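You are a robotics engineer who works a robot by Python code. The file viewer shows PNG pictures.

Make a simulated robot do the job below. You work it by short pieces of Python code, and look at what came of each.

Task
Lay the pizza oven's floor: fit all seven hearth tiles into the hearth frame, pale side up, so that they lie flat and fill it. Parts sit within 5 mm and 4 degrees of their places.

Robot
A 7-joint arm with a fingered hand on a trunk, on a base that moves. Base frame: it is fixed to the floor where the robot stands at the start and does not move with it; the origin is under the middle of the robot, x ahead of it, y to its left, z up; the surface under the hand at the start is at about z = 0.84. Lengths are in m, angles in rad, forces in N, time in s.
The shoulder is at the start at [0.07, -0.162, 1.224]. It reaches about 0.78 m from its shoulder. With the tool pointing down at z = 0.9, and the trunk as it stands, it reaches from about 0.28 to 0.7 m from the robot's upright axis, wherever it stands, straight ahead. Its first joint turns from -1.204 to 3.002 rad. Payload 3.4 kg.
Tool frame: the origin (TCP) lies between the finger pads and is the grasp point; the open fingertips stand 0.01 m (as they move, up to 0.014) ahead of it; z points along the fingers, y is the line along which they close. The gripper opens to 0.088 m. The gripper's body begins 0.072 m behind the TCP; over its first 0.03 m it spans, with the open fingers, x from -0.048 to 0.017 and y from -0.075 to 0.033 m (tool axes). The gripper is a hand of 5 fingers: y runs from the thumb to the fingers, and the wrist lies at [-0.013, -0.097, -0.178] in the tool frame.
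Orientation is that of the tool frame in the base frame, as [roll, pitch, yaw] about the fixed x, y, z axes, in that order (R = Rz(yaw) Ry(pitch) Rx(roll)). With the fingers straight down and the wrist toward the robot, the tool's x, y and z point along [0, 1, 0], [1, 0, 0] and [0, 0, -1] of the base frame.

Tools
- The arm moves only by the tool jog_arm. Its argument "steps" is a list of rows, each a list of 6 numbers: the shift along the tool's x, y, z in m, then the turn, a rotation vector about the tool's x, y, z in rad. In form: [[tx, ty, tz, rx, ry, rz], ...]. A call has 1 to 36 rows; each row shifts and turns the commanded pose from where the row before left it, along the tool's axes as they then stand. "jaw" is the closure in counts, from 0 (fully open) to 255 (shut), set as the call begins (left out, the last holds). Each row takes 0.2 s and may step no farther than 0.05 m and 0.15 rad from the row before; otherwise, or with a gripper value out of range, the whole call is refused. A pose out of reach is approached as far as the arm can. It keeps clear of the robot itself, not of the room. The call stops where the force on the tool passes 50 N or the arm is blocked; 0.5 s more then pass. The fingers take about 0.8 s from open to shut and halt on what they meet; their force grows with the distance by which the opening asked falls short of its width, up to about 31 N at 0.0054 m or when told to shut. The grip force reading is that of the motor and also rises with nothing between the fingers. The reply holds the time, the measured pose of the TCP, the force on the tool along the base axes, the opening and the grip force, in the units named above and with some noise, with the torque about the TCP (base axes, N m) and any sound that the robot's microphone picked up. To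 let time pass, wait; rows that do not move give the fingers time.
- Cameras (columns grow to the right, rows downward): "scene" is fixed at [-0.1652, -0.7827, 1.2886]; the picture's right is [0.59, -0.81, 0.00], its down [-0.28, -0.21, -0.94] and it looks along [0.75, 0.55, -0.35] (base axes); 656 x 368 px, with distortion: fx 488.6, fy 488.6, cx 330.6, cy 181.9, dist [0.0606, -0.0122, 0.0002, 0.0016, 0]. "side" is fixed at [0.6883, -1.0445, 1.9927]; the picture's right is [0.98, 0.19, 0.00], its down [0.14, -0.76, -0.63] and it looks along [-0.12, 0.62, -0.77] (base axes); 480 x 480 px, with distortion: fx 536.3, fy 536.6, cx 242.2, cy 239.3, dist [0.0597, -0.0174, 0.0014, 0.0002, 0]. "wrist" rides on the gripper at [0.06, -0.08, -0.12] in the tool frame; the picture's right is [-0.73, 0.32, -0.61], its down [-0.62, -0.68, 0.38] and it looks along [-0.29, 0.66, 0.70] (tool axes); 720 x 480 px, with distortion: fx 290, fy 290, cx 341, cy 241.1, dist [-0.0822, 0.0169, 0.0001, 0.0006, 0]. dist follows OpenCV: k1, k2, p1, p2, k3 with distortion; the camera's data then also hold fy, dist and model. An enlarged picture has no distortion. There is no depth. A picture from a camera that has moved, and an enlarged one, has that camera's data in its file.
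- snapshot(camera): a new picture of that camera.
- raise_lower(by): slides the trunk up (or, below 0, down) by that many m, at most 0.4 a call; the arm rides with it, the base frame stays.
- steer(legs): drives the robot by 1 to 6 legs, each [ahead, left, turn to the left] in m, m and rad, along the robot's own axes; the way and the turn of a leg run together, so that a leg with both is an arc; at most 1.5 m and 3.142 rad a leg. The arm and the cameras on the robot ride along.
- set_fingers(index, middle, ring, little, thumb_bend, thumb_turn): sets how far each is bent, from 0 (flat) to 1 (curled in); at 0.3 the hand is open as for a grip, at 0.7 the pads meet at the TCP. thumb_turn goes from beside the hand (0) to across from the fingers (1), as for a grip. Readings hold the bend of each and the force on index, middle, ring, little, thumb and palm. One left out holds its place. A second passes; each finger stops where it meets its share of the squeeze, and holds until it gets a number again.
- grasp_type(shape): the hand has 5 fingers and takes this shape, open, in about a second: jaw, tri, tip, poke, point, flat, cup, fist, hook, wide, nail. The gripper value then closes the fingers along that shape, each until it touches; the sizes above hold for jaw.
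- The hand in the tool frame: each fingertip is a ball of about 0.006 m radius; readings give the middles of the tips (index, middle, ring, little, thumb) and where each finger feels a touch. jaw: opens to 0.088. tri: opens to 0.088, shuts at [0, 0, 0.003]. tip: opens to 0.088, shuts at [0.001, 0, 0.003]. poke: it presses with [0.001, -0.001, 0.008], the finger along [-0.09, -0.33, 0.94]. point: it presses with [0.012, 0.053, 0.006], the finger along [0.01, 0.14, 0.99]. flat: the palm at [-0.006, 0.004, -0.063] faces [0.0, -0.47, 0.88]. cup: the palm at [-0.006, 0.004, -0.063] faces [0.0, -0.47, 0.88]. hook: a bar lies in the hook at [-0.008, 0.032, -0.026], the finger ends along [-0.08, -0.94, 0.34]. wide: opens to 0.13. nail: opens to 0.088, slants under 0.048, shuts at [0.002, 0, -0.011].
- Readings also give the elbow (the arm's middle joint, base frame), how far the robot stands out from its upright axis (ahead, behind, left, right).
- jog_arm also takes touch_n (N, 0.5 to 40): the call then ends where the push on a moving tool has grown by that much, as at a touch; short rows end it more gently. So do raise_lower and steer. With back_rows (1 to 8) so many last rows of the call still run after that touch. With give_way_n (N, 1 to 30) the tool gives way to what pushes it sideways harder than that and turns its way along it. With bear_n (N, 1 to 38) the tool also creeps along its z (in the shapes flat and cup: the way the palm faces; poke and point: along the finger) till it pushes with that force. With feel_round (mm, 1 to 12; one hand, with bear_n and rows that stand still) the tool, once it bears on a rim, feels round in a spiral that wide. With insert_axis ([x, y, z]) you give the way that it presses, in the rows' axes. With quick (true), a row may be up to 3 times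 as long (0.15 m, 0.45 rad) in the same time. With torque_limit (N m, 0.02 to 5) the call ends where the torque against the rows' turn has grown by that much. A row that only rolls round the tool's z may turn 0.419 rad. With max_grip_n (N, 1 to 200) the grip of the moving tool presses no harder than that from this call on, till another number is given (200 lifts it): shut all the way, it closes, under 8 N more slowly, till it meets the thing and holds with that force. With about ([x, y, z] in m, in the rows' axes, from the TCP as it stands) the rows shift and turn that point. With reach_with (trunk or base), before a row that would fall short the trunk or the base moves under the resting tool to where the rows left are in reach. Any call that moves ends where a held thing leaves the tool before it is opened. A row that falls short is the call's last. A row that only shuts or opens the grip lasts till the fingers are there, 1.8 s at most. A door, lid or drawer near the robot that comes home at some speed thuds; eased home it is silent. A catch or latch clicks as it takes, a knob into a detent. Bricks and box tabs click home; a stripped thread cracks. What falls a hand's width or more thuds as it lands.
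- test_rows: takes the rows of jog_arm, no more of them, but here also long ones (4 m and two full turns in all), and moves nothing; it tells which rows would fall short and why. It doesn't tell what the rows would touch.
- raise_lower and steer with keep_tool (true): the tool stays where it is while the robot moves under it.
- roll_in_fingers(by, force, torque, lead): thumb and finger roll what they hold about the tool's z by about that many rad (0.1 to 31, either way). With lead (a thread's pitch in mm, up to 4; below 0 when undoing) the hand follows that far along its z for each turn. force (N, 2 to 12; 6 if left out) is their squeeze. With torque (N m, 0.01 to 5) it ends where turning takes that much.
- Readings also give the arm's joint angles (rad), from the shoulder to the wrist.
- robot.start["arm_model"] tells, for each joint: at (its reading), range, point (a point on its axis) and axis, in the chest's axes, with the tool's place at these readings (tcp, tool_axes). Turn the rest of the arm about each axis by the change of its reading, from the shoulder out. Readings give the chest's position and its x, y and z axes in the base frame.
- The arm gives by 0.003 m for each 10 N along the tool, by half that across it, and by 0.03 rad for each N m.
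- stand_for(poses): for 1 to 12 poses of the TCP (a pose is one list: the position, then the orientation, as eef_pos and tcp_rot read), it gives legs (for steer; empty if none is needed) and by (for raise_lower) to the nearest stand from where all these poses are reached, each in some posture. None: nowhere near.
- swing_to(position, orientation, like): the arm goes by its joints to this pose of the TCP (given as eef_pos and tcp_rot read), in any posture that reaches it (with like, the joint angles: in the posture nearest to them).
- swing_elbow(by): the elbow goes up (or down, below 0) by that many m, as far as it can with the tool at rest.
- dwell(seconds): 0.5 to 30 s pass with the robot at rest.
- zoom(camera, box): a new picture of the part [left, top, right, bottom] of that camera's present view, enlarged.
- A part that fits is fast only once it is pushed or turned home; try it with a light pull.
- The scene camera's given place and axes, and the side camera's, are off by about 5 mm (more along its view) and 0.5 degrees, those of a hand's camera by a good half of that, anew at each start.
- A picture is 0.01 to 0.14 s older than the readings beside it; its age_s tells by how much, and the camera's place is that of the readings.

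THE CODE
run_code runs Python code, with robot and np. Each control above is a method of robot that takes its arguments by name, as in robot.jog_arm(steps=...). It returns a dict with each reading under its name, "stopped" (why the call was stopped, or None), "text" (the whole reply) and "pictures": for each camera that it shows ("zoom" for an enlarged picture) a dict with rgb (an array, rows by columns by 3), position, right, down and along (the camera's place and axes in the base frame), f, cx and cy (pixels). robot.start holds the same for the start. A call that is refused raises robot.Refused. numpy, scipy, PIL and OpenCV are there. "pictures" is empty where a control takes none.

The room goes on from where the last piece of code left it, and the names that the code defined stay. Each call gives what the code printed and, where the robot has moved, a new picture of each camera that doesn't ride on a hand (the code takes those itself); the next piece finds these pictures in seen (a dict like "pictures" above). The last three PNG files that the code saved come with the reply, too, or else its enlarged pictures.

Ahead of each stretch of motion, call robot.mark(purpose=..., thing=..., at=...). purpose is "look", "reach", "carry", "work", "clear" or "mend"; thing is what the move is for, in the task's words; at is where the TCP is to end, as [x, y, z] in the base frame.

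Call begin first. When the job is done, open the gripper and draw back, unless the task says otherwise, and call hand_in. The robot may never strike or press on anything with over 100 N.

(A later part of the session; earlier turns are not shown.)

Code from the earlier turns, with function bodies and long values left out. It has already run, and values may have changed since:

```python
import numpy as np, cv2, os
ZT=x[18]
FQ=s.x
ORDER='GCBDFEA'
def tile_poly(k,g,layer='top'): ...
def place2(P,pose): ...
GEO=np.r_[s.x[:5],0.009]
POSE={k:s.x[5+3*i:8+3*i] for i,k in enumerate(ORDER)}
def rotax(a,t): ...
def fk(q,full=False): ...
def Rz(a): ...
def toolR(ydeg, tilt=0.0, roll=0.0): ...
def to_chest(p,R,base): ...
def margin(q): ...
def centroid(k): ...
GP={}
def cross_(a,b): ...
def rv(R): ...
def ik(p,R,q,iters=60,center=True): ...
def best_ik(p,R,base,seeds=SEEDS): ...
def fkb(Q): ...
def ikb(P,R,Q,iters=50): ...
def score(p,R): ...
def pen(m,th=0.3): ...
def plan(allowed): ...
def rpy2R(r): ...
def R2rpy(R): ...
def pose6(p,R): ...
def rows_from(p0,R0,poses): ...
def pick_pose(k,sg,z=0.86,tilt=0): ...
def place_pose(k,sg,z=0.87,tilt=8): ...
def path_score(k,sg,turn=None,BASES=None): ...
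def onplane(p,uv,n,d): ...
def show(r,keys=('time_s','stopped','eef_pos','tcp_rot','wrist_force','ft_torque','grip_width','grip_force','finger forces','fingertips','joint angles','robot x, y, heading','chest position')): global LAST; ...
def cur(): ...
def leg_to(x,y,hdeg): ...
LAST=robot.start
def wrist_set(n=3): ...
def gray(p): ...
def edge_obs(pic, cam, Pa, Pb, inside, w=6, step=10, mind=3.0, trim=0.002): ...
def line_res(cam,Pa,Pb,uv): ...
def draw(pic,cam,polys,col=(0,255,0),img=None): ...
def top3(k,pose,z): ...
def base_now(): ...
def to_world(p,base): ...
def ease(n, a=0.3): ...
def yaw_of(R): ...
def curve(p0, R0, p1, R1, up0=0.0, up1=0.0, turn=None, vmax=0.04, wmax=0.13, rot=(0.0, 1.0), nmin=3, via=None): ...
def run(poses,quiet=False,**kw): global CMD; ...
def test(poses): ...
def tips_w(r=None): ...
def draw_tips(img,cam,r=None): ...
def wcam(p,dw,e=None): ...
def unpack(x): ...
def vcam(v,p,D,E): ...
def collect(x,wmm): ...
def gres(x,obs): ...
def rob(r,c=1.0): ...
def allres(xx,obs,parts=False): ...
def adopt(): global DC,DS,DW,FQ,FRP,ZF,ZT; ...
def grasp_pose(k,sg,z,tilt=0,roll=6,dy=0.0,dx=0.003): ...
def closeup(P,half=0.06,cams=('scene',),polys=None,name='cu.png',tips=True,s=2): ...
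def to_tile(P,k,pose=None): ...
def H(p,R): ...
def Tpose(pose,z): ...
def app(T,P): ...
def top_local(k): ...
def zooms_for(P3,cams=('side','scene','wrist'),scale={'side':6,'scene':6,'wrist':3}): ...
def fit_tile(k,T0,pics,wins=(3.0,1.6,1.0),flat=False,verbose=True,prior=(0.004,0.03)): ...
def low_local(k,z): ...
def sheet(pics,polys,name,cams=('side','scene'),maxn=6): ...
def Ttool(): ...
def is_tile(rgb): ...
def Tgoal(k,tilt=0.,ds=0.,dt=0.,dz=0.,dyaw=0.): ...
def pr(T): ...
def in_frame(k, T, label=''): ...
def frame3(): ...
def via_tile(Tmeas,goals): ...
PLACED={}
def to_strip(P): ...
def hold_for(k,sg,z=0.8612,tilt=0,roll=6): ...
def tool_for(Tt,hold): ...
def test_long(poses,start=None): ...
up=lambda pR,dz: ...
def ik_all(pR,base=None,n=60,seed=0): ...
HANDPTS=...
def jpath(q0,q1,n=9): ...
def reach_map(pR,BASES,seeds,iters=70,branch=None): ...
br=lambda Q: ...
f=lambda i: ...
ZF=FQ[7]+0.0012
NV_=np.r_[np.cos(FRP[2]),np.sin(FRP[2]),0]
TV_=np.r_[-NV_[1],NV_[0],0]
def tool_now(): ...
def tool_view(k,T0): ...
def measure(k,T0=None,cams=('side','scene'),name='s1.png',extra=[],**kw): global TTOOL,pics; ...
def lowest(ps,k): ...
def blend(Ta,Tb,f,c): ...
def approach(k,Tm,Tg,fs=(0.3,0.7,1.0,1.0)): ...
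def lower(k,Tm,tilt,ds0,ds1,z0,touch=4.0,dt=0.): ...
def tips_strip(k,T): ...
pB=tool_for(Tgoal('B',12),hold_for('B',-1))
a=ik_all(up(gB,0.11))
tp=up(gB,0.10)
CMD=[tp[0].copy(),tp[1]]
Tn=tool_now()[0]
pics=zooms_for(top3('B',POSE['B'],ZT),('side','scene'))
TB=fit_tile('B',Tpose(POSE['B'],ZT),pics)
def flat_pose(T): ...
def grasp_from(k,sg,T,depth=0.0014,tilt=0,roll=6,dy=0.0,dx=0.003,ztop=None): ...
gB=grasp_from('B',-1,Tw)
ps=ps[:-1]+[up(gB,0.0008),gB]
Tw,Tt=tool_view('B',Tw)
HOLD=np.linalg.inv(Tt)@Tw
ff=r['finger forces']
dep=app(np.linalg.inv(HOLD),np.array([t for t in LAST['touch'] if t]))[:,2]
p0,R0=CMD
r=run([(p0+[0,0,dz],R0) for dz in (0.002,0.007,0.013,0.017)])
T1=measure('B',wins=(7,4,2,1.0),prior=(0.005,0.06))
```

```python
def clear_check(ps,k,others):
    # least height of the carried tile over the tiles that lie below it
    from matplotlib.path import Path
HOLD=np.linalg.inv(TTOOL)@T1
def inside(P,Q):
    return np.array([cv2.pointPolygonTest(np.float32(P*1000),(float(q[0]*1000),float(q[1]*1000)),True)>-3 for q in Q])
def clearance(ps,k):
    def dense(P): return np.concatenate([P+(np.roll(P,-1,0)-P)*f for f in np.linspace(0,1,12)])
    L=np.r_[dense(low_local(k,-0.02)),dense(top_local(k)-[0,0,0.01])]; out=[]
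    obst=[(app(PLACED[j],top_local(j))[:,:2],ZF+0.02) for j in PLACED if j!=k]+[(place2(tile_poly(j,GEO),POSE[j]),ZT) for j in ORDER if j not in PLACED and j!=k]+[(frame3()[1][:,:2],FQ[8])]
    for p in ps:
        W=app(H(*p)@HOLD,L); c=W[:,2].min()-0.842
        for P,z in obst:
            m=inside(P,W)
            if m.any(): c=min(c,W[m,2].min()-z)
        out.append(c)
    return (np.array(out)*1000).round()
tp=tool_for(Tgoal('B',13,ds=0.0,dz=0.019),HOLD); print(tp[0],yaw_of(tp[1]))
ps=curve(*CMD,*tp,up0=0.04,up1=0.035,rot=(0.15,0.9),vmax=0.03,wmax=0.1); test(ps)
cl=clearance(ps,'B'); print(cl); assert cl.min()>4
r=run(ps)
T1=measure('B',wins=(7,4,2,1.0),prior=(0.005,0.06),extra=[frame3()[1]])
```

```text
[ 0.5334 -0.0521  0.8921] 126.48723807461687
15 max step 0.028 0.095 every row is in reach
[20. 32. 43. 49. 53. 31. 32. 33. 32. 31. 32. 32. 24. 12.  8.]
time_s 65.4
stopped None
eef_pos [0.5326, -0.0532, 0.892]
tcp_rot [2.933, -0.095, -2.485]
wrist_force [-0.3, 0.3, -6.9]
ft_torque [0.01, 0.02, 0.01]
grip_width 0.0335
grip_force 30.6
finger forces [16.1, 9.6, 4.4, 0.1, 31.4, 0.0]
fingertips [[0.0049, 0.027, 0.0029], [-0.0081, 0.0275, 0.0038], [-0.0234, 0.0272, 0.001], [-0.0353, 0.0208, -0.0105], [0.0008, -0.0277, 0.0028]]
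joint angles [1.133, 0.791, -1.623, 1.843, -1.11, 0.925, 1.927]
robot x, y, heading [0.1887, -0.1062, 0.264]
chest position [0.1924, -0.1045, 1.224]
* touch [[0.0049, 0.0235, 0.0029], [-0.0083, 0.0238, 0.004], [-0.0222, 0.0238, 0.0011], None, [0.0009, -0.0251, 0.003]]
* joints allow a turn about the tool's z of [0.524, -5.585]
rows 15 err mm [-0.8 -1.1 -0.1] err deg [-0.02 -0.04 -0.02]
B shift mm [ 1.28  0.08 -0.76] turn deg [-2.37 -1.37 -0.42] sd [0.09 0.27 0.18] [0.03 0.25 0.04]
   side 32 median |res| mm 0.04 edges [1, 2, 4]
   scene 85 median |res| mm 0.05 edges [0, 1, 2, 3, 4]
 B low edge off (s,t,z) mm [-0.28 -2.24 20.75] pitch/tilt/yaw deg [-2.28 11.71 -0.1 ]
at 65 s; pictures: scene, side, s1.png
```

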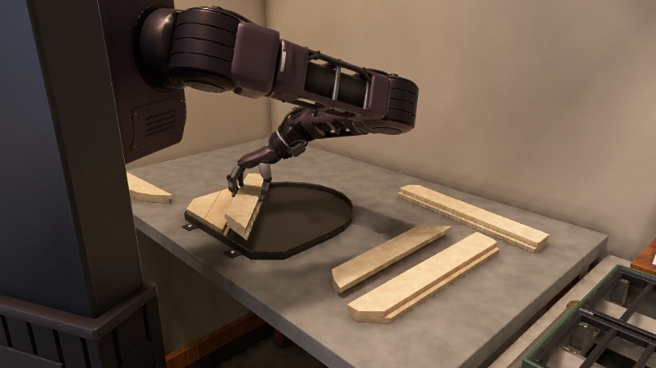

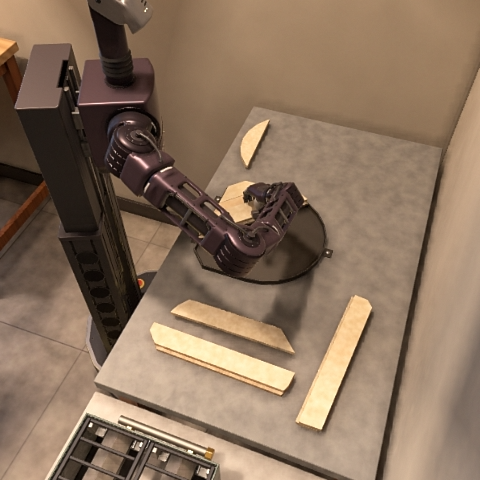

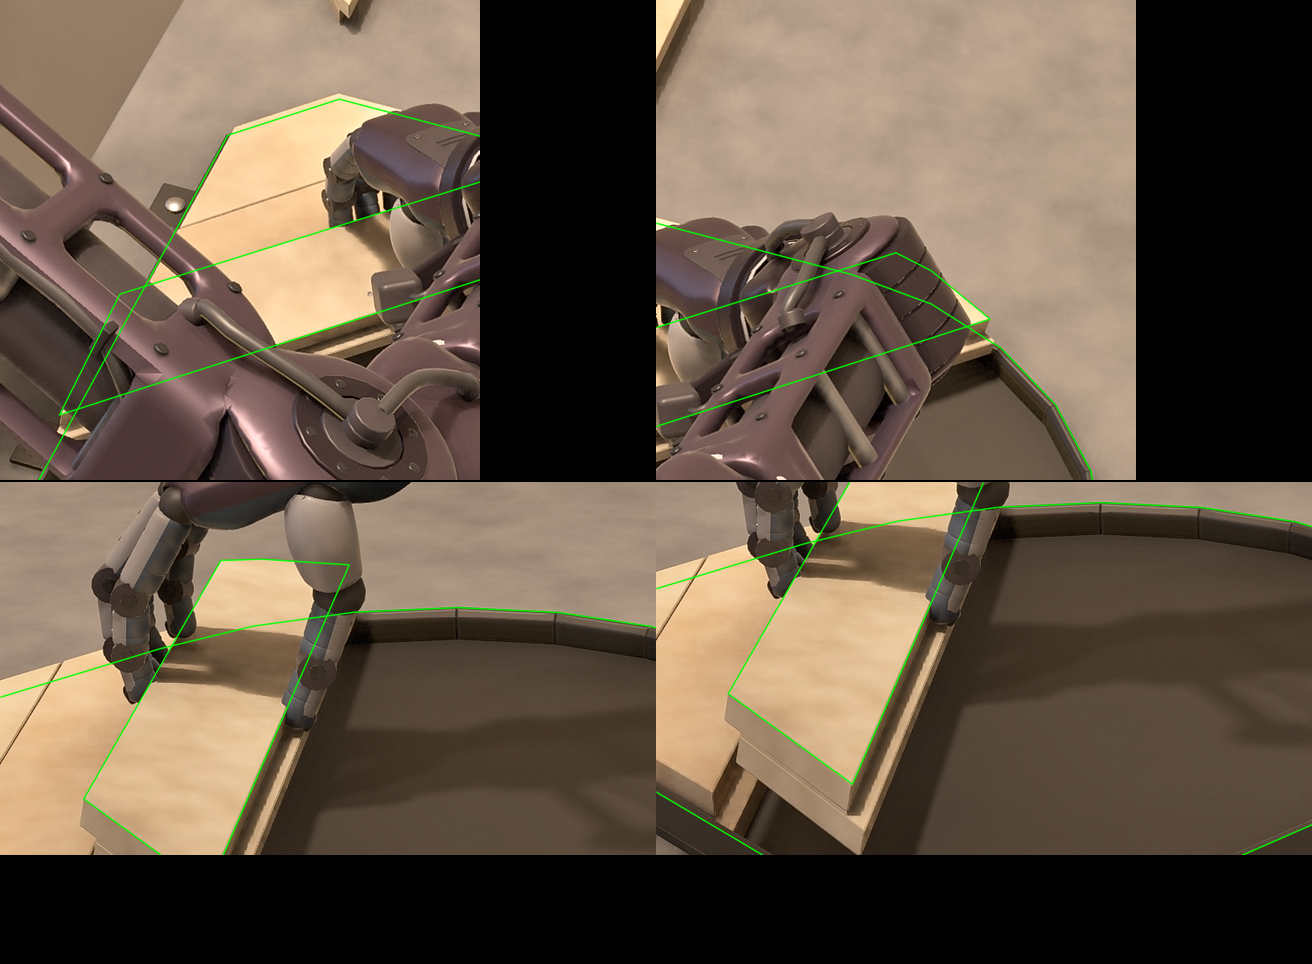

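```python
HOLD=np.linalg.inv(TTOOL)@T1
ps=approach('B',T1,Tgoal('B',12.5,ds=-0.0003,dz=0.0145)); test(ps)
r=run(ps)
T1=measure('B',wins=(4,2,1.0),extra=[frame3()[1]])
```

```text
4 max step 0.002 0.017 every row is in reach
time_s 66.3
stopped None
eef_pos [0.5338, -0.0521, 0.8861]
tcp_rot [2.923, -0.055, -2.487]
wrist_force [0.7, 0.0, -6.7]
ft_torque [0.03, 0.03, -0.01]
grip_width 0.0335
grip_force 31.3
finger forces [16.2, 9.5, 4.2, 0.1, 31.4, 0.1]
fingertips [[0.0049, 0.027, 0.0029], [-0.0081, 0.0275, 0.0038], [-0.0234, 0.0272, 0.001], [-0.0353, 0.0208, -0.0105], [0.0008, -0.0277, 0.0028]]
joint angles [1.108, 0.805, -1.616, 1.847, -1.124, 0.892, 1.888]
robot x, y, heading [0.1887, -0.1062, 0.264]
chest position [0.1924, -0.1045, 1.224]
* touch [[0.0048, 0.0238, 0.0031], [-0.009, 0.0241, 0.0042], [-0.0228, 0.0249, 0.0014], None, [0.0014, -0.0248, 0.0026]]
* joints allow a turn about the tool's z of [0.698, -4.363]
rows 4 err mm [-1.  -0.6  0. ] err deg [-0.09 -0.14  0.2 ]
B shift mm [-1.07  0.69 -0.57] turn deg [ 0.11 -0.03  0.21] sd [0.08 0.24 0.17] [0.04 0.25 0.03]
   side 40 median |res| mm 0.1 edges [0, 1, 2, 4]
   scene 95 median |res| mm 0.05 edges [0, 1, 2, 3, 4]
 B low edge off (s,t,z) mm [ 0.12  0.67 14.85] pitch/tilt/yaw deg [ 0.07 12.32  0.11]
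at 66 s; pictures: scene, side, s1.png
```

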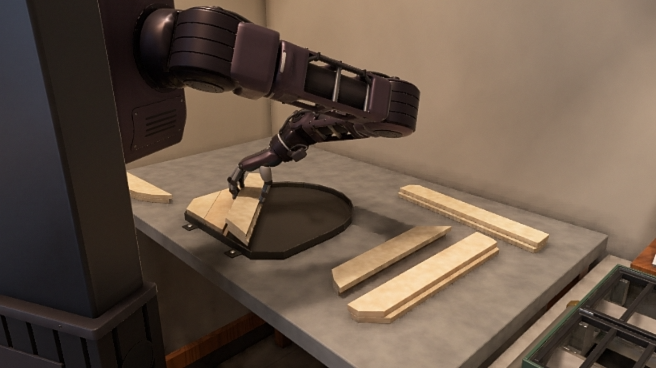

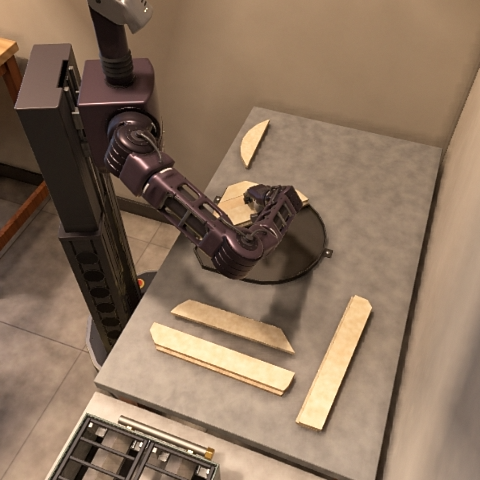

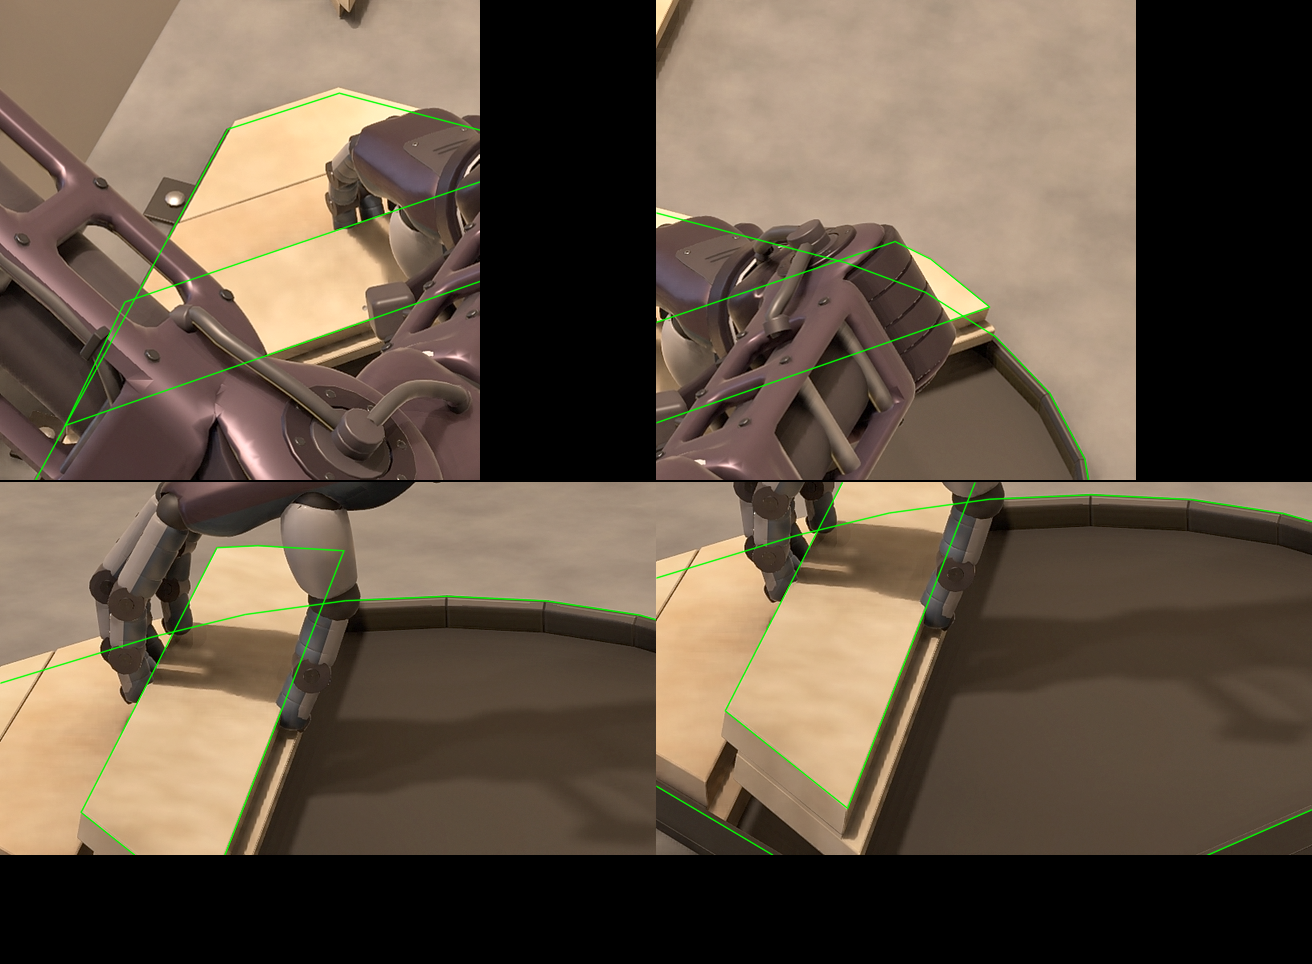

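```python
HOLD=np.linalg.inv(TTOOL)@T1
def lower(k,Tm,tilt,ds0,ds1,z0,touch=4.0,dt=0.):
    zs=[z for z in (0.013,0.0105,0.008,0.0055,0.0035,0.002,0.001,0.0,-0.0008,-0.0016) if z<z0-0.001]
    goals=[Tgoal(k,tilt,ds=ds1+(ds0-ds1)*np.clip(z/0.01,0,1),dz=z,dt=dt) for z in zs]
    return run(via_tile(Tm,goals),touch_n=touch)
r=lower('B',T1,12.5,0.0,-0.0012,0.0148,dt=0.0002)
T2=measure('B',extra=[frame3()[1]])
```

```text
time_s 68.2
stopped stopped in row 7: the force on the tool changed by as much as was asked; the commanded pose now lies on the row's line, as far along as the tool got
eef_pos [0.5348, -0.0517, 0.8762]
tcp_rot [2.923, -0.056, -2.487]
wrist_force [-1.3, -1.0, -4.7]
ft_torque [-0.07, -0.01, -0.02]
grip_width 0.0335
grip_force 31.3
finger forces [16.5, 9.5, 4.3, 0.0, 31.4, 0.0]
fingertips [[0.0049, 0.027, 0.0029], [-0.0081, 0.0275, 0.0038], [-0.0234, 0.0272, 0.001], [-0.0353, 0.0208, -0.0105], [0.0008, -0.0277, 0.0028]]
joint angles [1.089, 0.792, -1.62, 1.822, -1.126, 0.887, 1.868]
robot x, y, heading [0.1887, -0.1062, 0.264]
chest position [0.192, -0.1047, 1.224]
* touch [[0.0049, 0.0239, 0.0029], [-0.0091, 0.0241, 0.0041], [-0.0232, 0.0237, 0.0018], None, [0.0011, -0.0248, 0.0028]]
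* joints allow a turn about the tool's z of [0.698, -4.363]
* stopped in row 7 the force on the tool changed by as much as was asked; the commanded pose now lies on the row's line, as far along as the tool got
rows 10 err mm [ 1.  -1.   6.5] err deg [-0.24 -0.26  0.29]
B shift mm [-0.74 -1.36  0.38] turn deg [ 1.59 -0.49  0.04] sd [0.09 0.24 0.18] [0.04 0.26 0.04]
   side 36 median |res| mm 0.03 edges [0, 1, 2, 4]
   scene 89 median |res| mm 0.06 edges [0, 1, 2, 3, 4]
 B low edge off (s,t,z) mm [-0.03  0.98  5.11] pitch/tilt/yaw deg [ 1.58 11.88  0.07]
at 68 s; pictures: scene, side, s1.png
```

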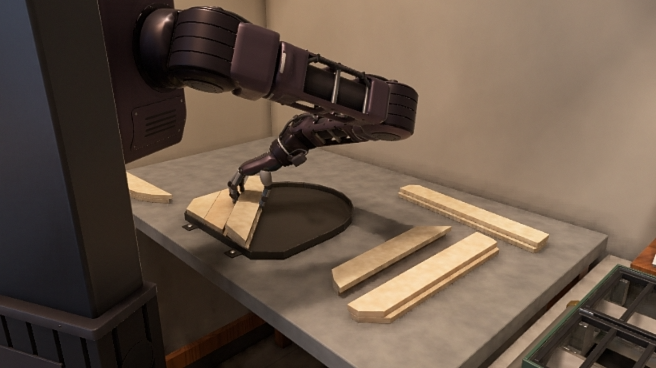

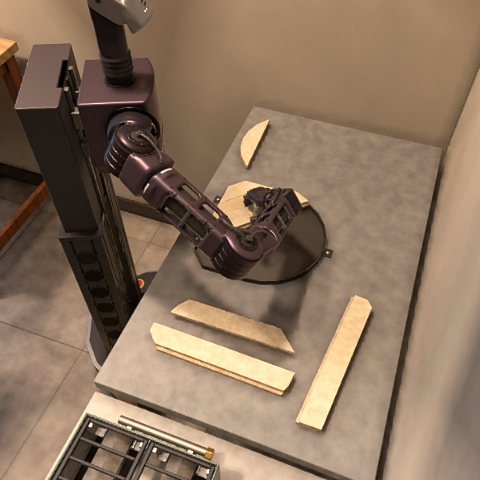

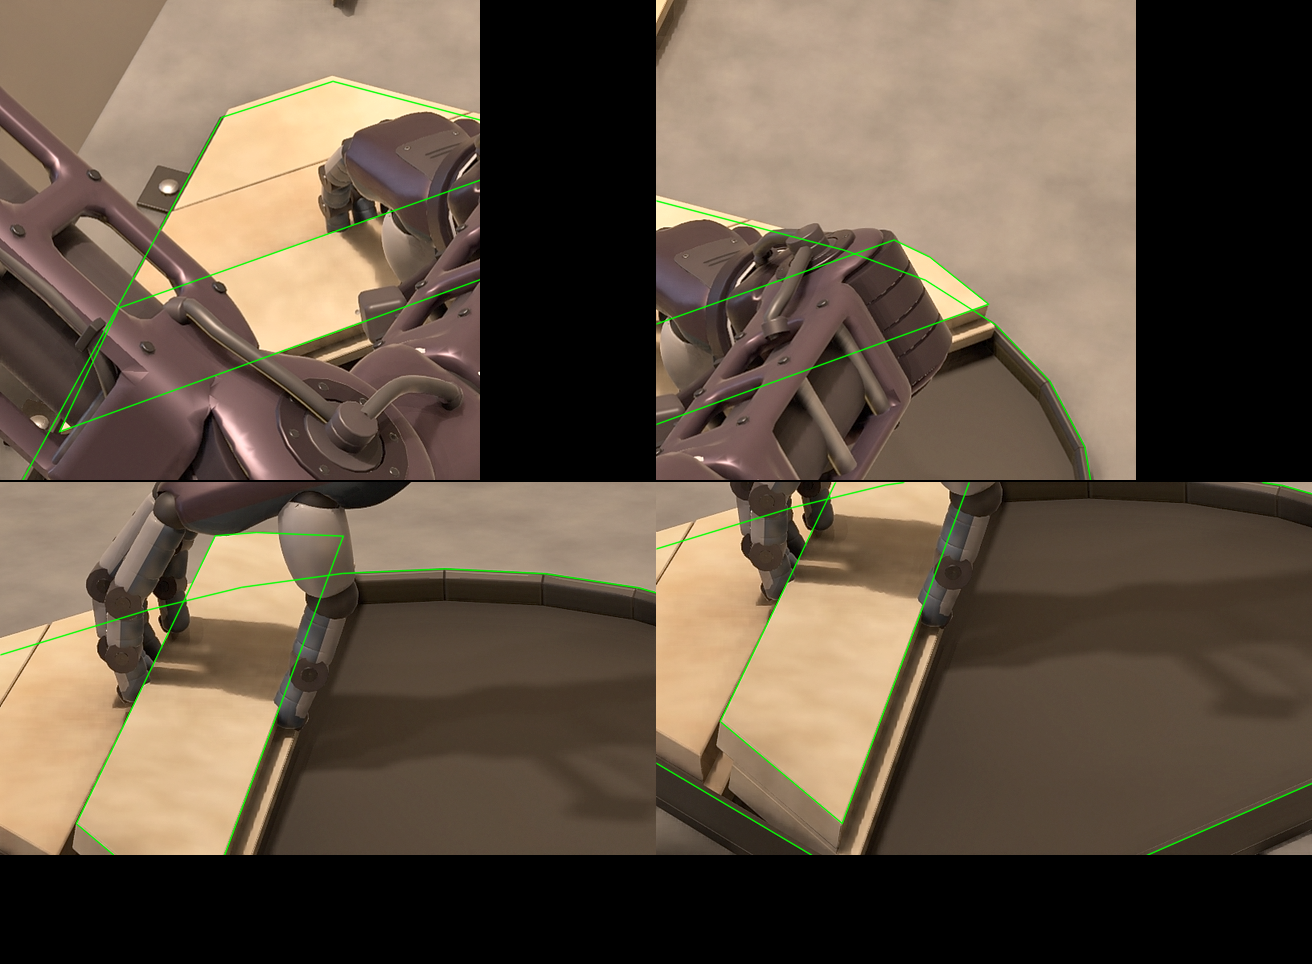

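```python
CMD=list(pr(TTOOL)); p0,R0=CMD
ps=[(p0+TV_*dt+NV_*ds+[0,0,dz],R0) for dt,ds,dz in ((-0.001,0.0002,0.0002),(-0.0019,0.0003,0),(-0.0019,0.0003,-0.001),(-0.0017,0.0,-0.0025),(-0.0015,-0.0003,-0.0038),(-0.0014,-0.0006,-0.005),(-0.0014,-0.0006,-0.0058),(-0.0014,-0.0006,-0.0066))]
r=run(ps,touch_n=4.0)
T2=measure('B',extra=[frame3()[1]],wins=(4,2,1.0))
```

```text
time_s 70.6
stopped stopped in row 8: the force on the tool changed by as much as was asked; the commanded pose now lies on the row's line, as far along as the tool got
eef_pos [0.532, -0.0519, 0.8713]
tcp_rot [2.922, -0.056, -2.491]
wrist_force [-0.4, -1.3, -4.0]
ft_torque [-0.1, -0.01, -0.04]
grip_width 0.0336
grip_force 31.3
finger forces [15.5, 9.8, 4.4, 0.0, 31.2, 0.1]
fingertips [[0.0036, 0.0271, 0.0027], [-0.0105, 0.0275, 0.0041], [-0.0228, 0.0279, 0.0014], [-0.0353, 0.0208, -0.0105], [0.0002, -0.0287, 0.0036]]
joint angles [1.08, 0.791, -1.623, 1.817, -1.131, 0.88, 1.862]
robot x, y, heading [0.1887, -0.1062, 0.264]
chest position [0.192, -0.1048, 1.224]
* touch [[0.0043, 0.0253, 0.0033], [-0.0099, 0.0226, 0.0032], [-0.0219, 0.0244, 0.0017], None, [0.0002, -0.0246, 0.0031]]
* joints allow a turn about the tool's z of [0.698, -4.363]
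* stopped in row 8 the force on the tool changed by as much as was asked; the commanded pose now lies on the row's line, as far along as the tool got
rows 8 err mm [-0.8  0.1 -0. ] err deg [-0.06 -0.04 -0.17]
B shift mm [0.18 1.52 0.37] turn deg [ 0.15 -0.45  0.18] sd [0.08 0.23 0.17] [0.04 0.25 0.03]
   side 34 median |res| mm 0.06 edges [0, 1, 2, 4]
   scene 93 median |res| mm 0.03 edges [0, 1, 2, 3, 4]
 B low edge off (s,t,z) mm [-0.77 -0.1   0.52] pitch/tilt/yaw deg [ 0.05 11.89  0.19]
at 71 s; pictures: scene, side, s1.png
```

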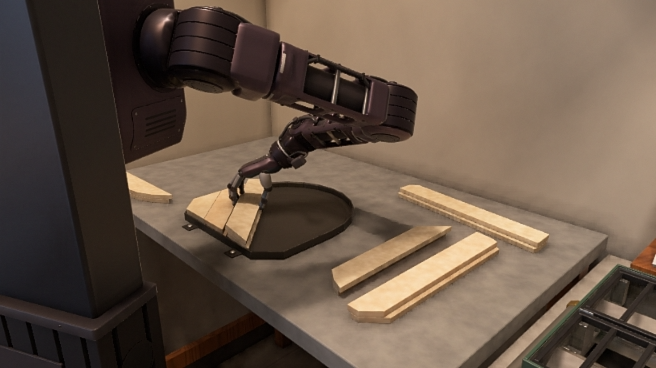

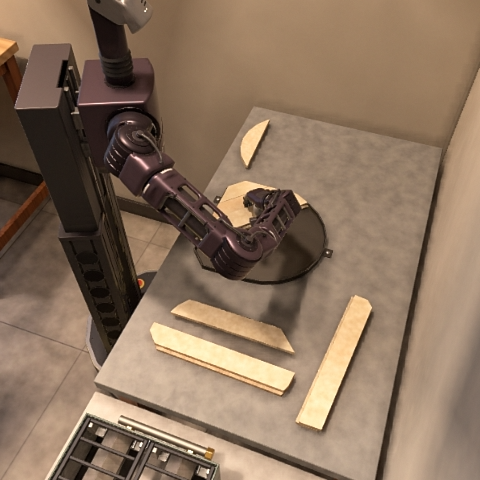

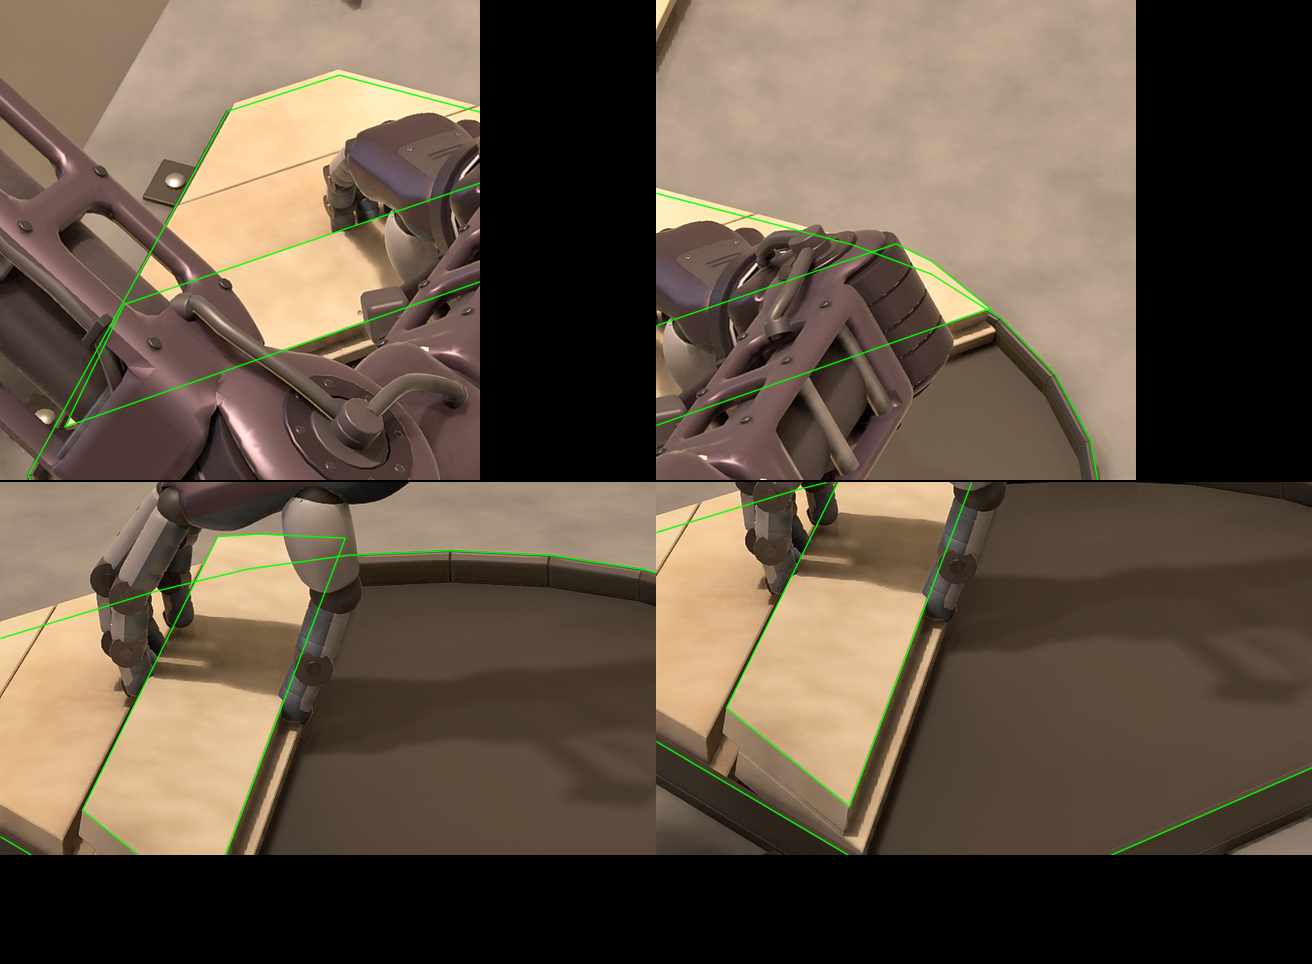

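```python
robot.mark(purpose='clear',thing='third hearth tile',at=[float(v) for v in cur()[0]+[0,0,0.05]])
CMD=list(pr(TTOOL))
r=run([tuple(CMD)]*3,jaw=72)
PLACED['B']=measure('B',Tgoal('B',ds=0.001),extra=[frame3()[1]],wins=(3,1.5,1.0))
tips_strip('B',PLACED['B'])
```

```text
time_s 72.1
stopped None
eef_pos [0.5313, -0.0529, 0.8709]
tcp_rot [2.913, -0.055, -2.492]
wrist_force [0.1, 1.1, 0.1]
ft_torque [-0.04, 0.0, 0.05]
grip_width 0.0641
grip_force 0.1
finger forces [0.1, 0.0, 0.1, 0.0, 0.1, 0.0]
fingertips [[0.0052, 0.0381, 0.0035], [-0.0099, 0.0377, 0.003], [-0.0241, 0.038, -0.0001], [-0.0353, 0.0368, -0.0108], [-0.0003, -0.0385, 0.0018]]
joint angles [1.072, 0.792, -1.618, 1.813, -1.121, 0.88, 1.848]
robot x, y, heading [0.1887, -0.1062, 0.264]
chest position [0.1917, -0.1055, 1.2236]
* mean force [-0.05, -0.09, -0.64]
* joints allow a turn about the tool's z of [0.698, -4.363]
rows 3 err mm [ 0.9 -0.8 -1.9] err deg [ 0.48  0.16 -0.25]
B shift mm [-0.22  0.05  0.42] turn deg [ 0.05 -0.12  0.19] sd [0.09 0.27 0.14] [0.03 0.16 0.03]
   side 36 median |res| mm 0.04 edges [1, 2, 4]
   scene 118 median |res| mm 0.02 edges [0, 1, 2, 3, 4]
 B low edge off (s,t,z) mm [0.92 0.18 0.46] pitch/tilt/yaw deg [ 0.05 -0.12  0.19]
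[[ 12.2  12.2  12.3   9.1  13.2]
 [-13.2   1.9  16.3  28.1  -5.8]
 [ 10.9  10.5  12.8  22.3  -5.3]]
at 72 s; pictures: scene, side, s1.png
```

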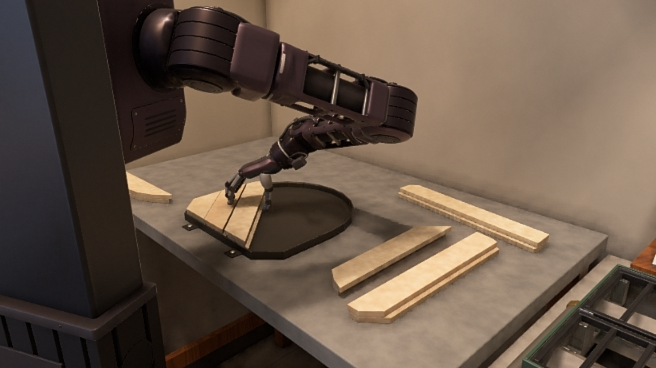

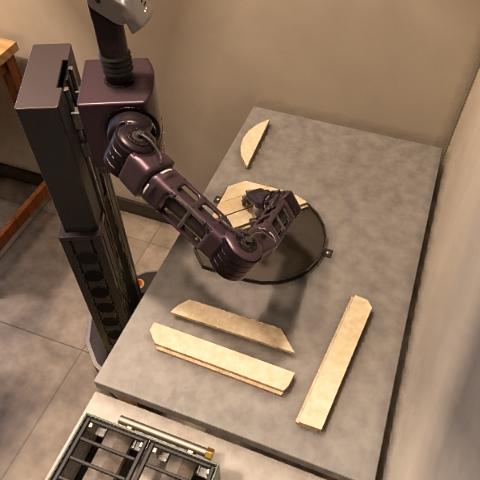

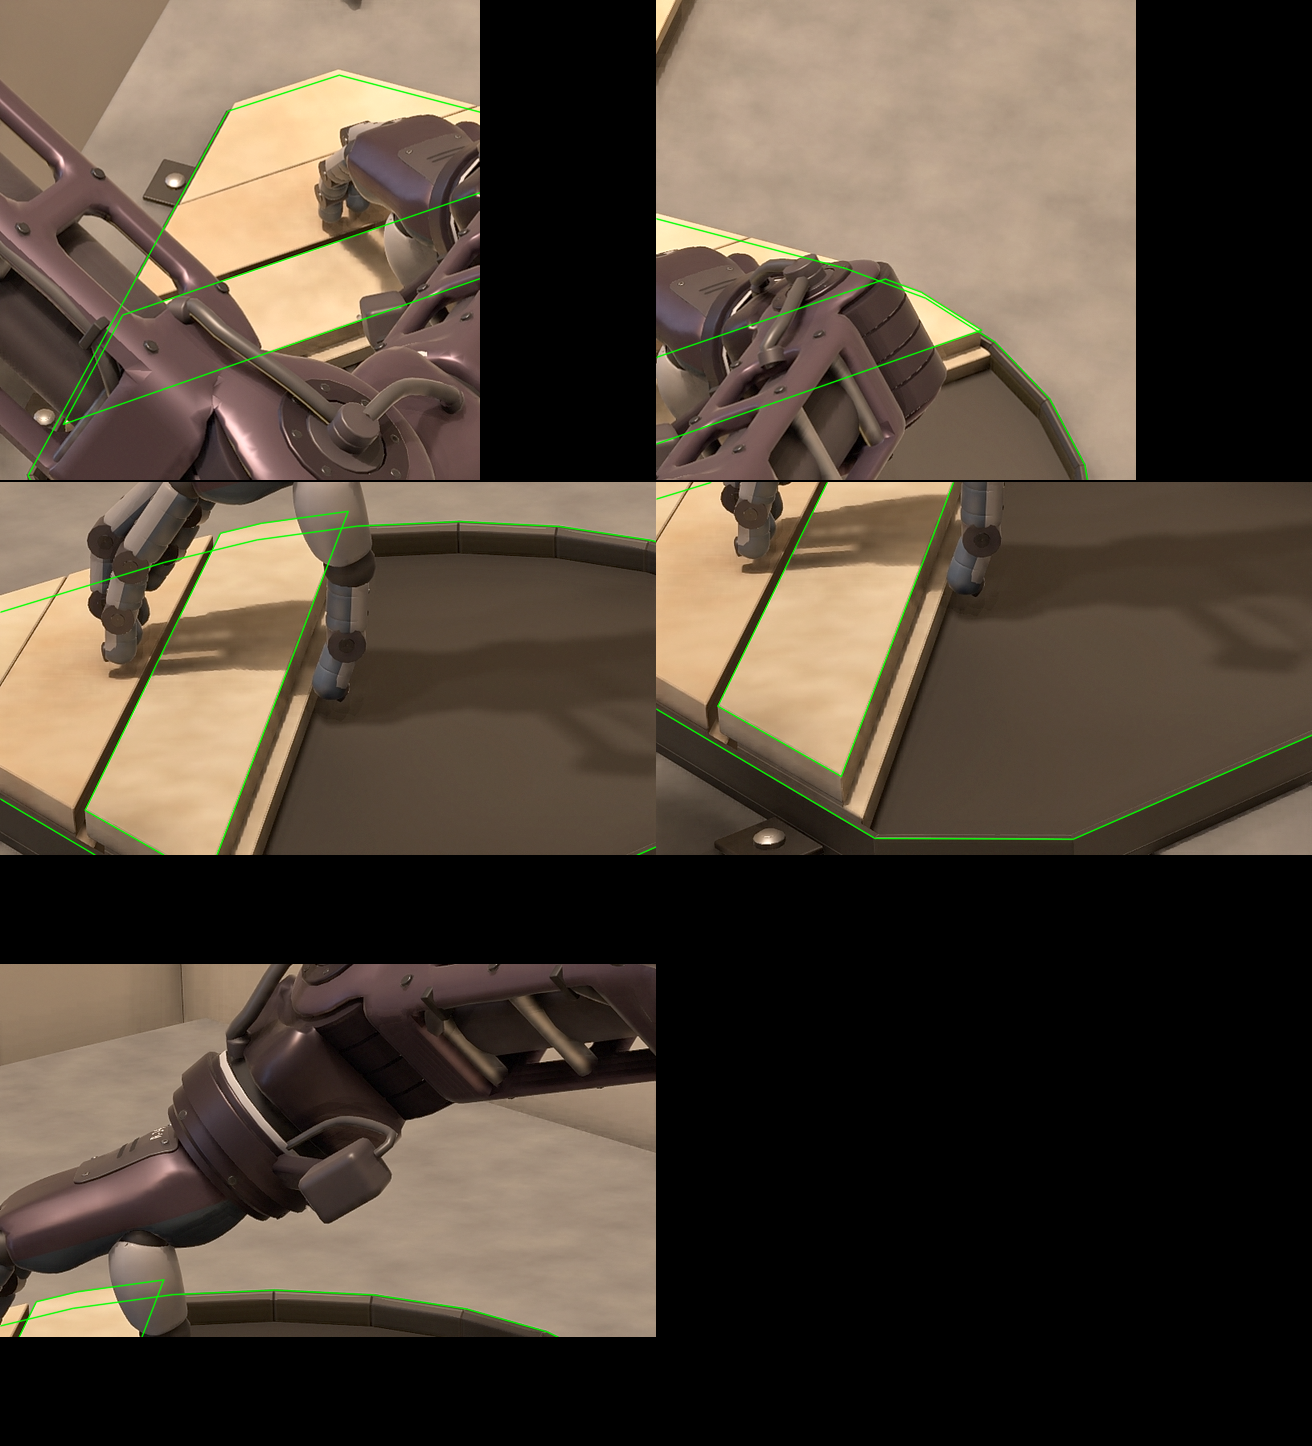

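```python
p0,R0=CMD
robot.mark(purpose='work',thing='third hearth tile: slide it home',at=[float(v) for v in p0-NV_*0.013])
ps=[(p0-NV_*d+[0,0,dz],R0) for d,dz in ((0.0015,0.0012),(0.0045,0.0016),(0.0075,0.0016),(0.0095,0.0016),(0.011,0.0016),(0.0125,0.0016),(0.014,0.0016),(0.015,0.0016))]
r=run(ps,touch_n=7.0)
PLACED['B']=measure('B',Tgoal('B',ds=-0.001),extra=[frame3()[1]],wins=(3,1.5,1.0))
```

```text
time_s 74.2
stopped None
eef_pos [0.5246, -0.04, 0.8736]
tcp_rot [2.914, -0.055, -2.492]
wrist_force [1.6, -3.6, 1.2]
ft_torque [-0.06, -0.05, -0.03]
grip_width 0.0661
grip_force 0.1
finger forces [0.1, 0.0, 0.0, 0.0, 3.3, 0.0]
fingertips [[0.0052, 0.0381, 0.0035], [-0.0099, 0.0377, 0.003], [-0.0241, 0.038, -0.0001], [-0.0358, 0.0391, -0.011], [0.0001, -0.0416, 0.0007]]
joint angles [1.08, 0.764, -1.632, 1.836, -1.154, 0.85, 1.906]
robot x, y, heading [0.1887, -0.1062, 0.264]
chest position [0.1931, -0.1057, 1.2238]
* touch [None, None, None, None, [0.0004, -0.0364, 0.0044]]
* joints allow a turn about the tool's z of [0.524, -4.363]
rows 8 err mm [ 2.8 -0.2 -0.8] err deg [ 0.43  0.12 -0.25]
B shift mm [-0.22  0.26  0.26] turn deg [ 0.05 -0.15 -0.11] sd [0.09 0.25 0.14] [0.03 0.14 0.03]
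   side 32 median |res| mm 0.04 edges [0, 1, 2, 4]
   scene 118 median |res| mm 0.03 edges [0, 1, 2, 3, 4]
 B low edge off (s,t,z) mm [-1.23  0.21  0.33] pitch/tilt/yaw deg [ 0.05 -0.15 -0.11]
at 74 s; pictures: scene, side, s1.png
```

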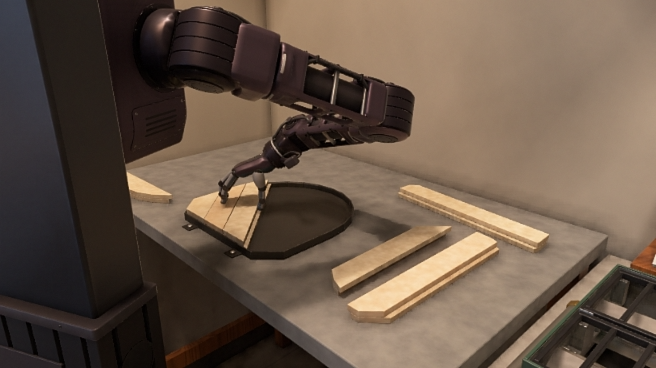

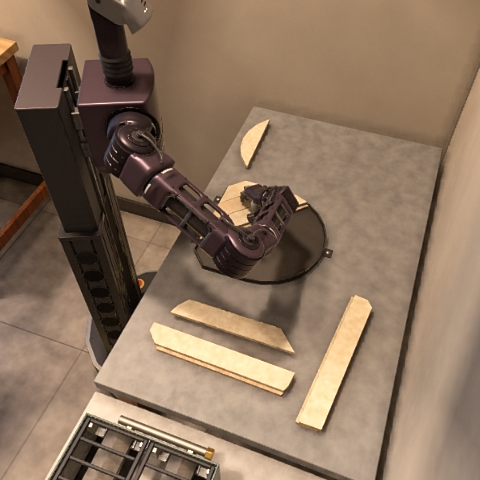

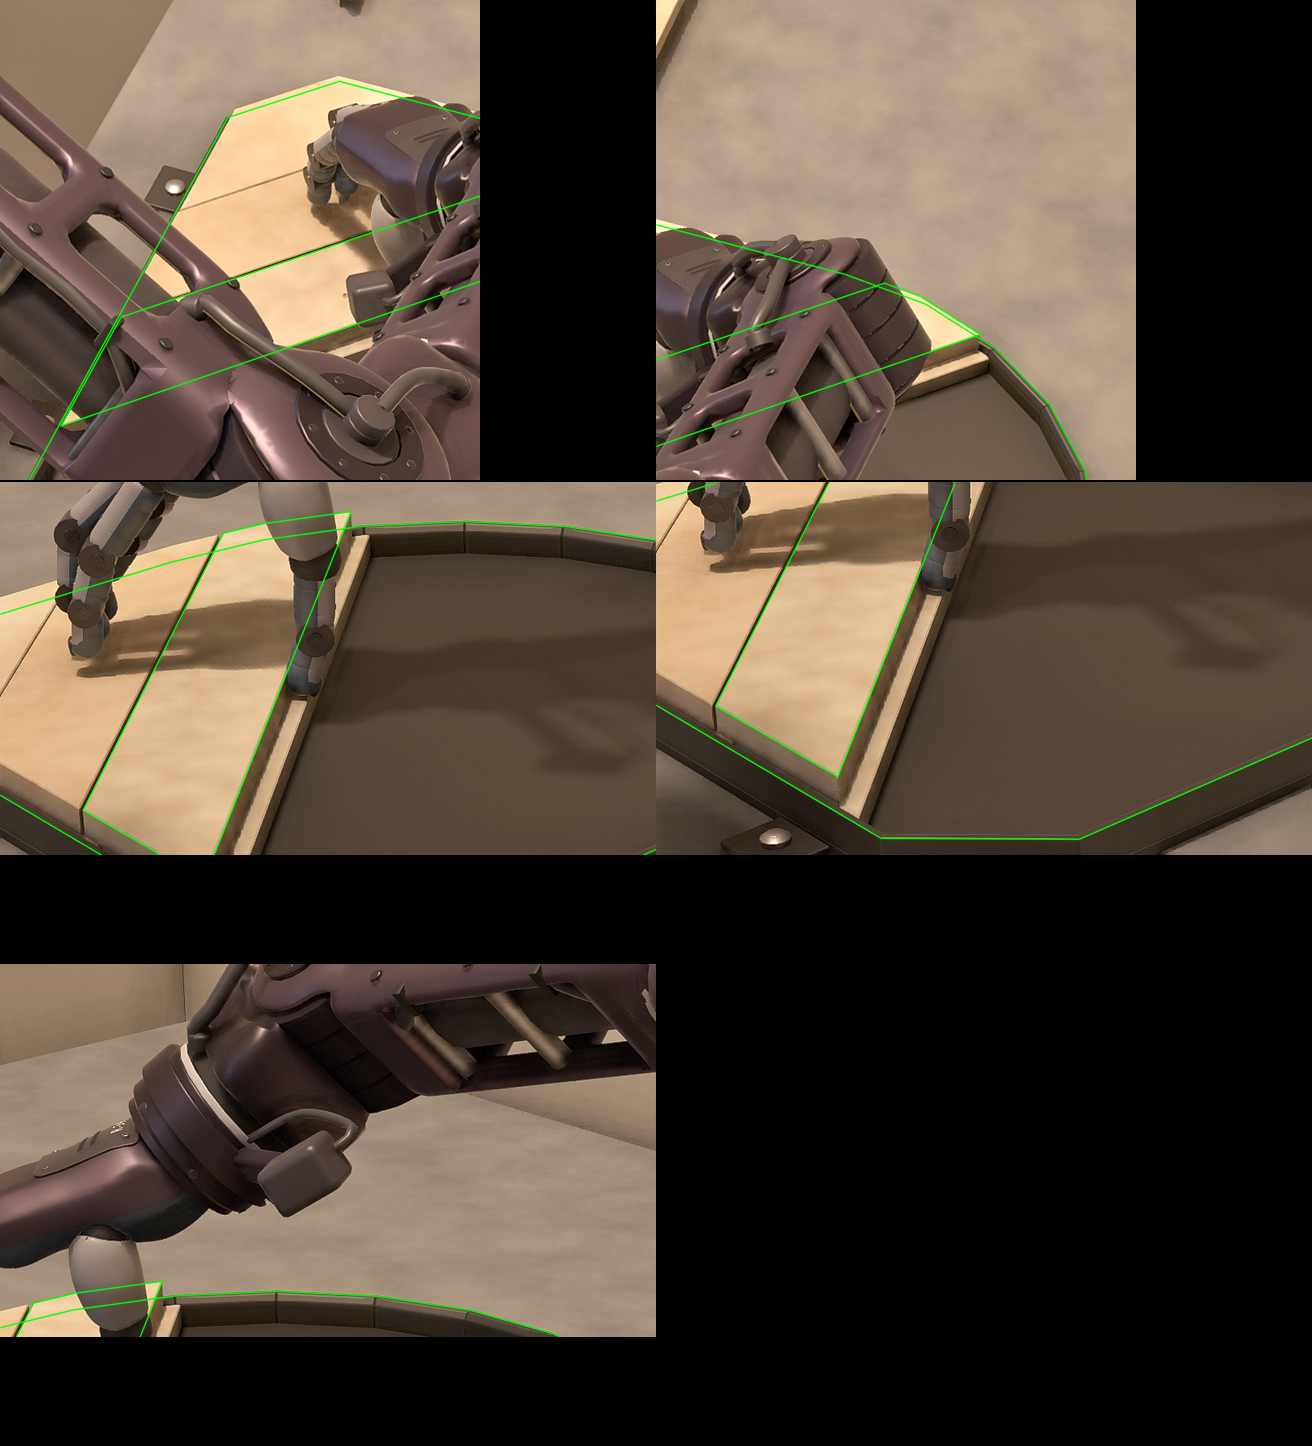

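```python
CMD=list(pr(TTOOL)); p0,R0=CMD
gD=grasp_from('D',-1,Tpose(POSE['D'],ZT)); pD=tool_for(Tgoal('D',12.5),np.linalg.inv(H(*gD))@Tpose(POSE['D'],ZT))
def leave_to(tp,turn=None,h=0.06,up1=0.03,**kw):
    p0,R0=CMD
    return curve(p0,R0,*tp,via=[p0+NV_*0.012+[0,0,0.02],p0+NV_*0.012+[0,0,h*1.3]],up1=up1,rot=(0.12,0.95),turn=turn,**kw)
ps=leave_to(up(gD,0.04)); test(ps)
print(np.array([(p+HANDPTS@R.T)[:,2].min() for p,R in ps]).round(3)); print(np.array([p for p,R in ps[:4]]).round(3))
test_long(ps[::3]+[gD]+curve(*gD,*up(pD,0.02),up0=0.04,up1=0.04,rot=(0.15,0.9))[::3]+[pD])
```

```text
27 max step 0.026 0.125 would fall short: row 22, 23 (row 22: joint 6, 7 at its end (1 is at the shoulder); short by 0.014 m and 0.105 rad; another posture of the arm reaches the last pose; with reach_with the robot looks for a place from which the rows are in reach)
[0.858 0.866 0.876 0.884 0.89  0.896 0.9   0.904 0.907 0.91  0.912 0.914 0.915 0.916 0.916 0.917 0.917 0.916 0.915 0.914 0.913 0.91  0.908 0.905
 0.901 0.895 0.891]
[[ 0.523 -0.041  0.878]
 [ 0.527 -0.046  0.886]
 [ 0.534 -0.057  0.896]
 [ 0.546 -0.073  0.904]]
would fall short: row 8, 9, 10, 11, 12, 13 (row 8: joint 6, 7 at its end (1 is at the shoulder); short by 0.017 m and 0.122 rad; another posture of the arm reaches the last pose; with reach_with the robot looks for a place from which the rows are in reach)
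at 74 s; pictures: scene, side
```

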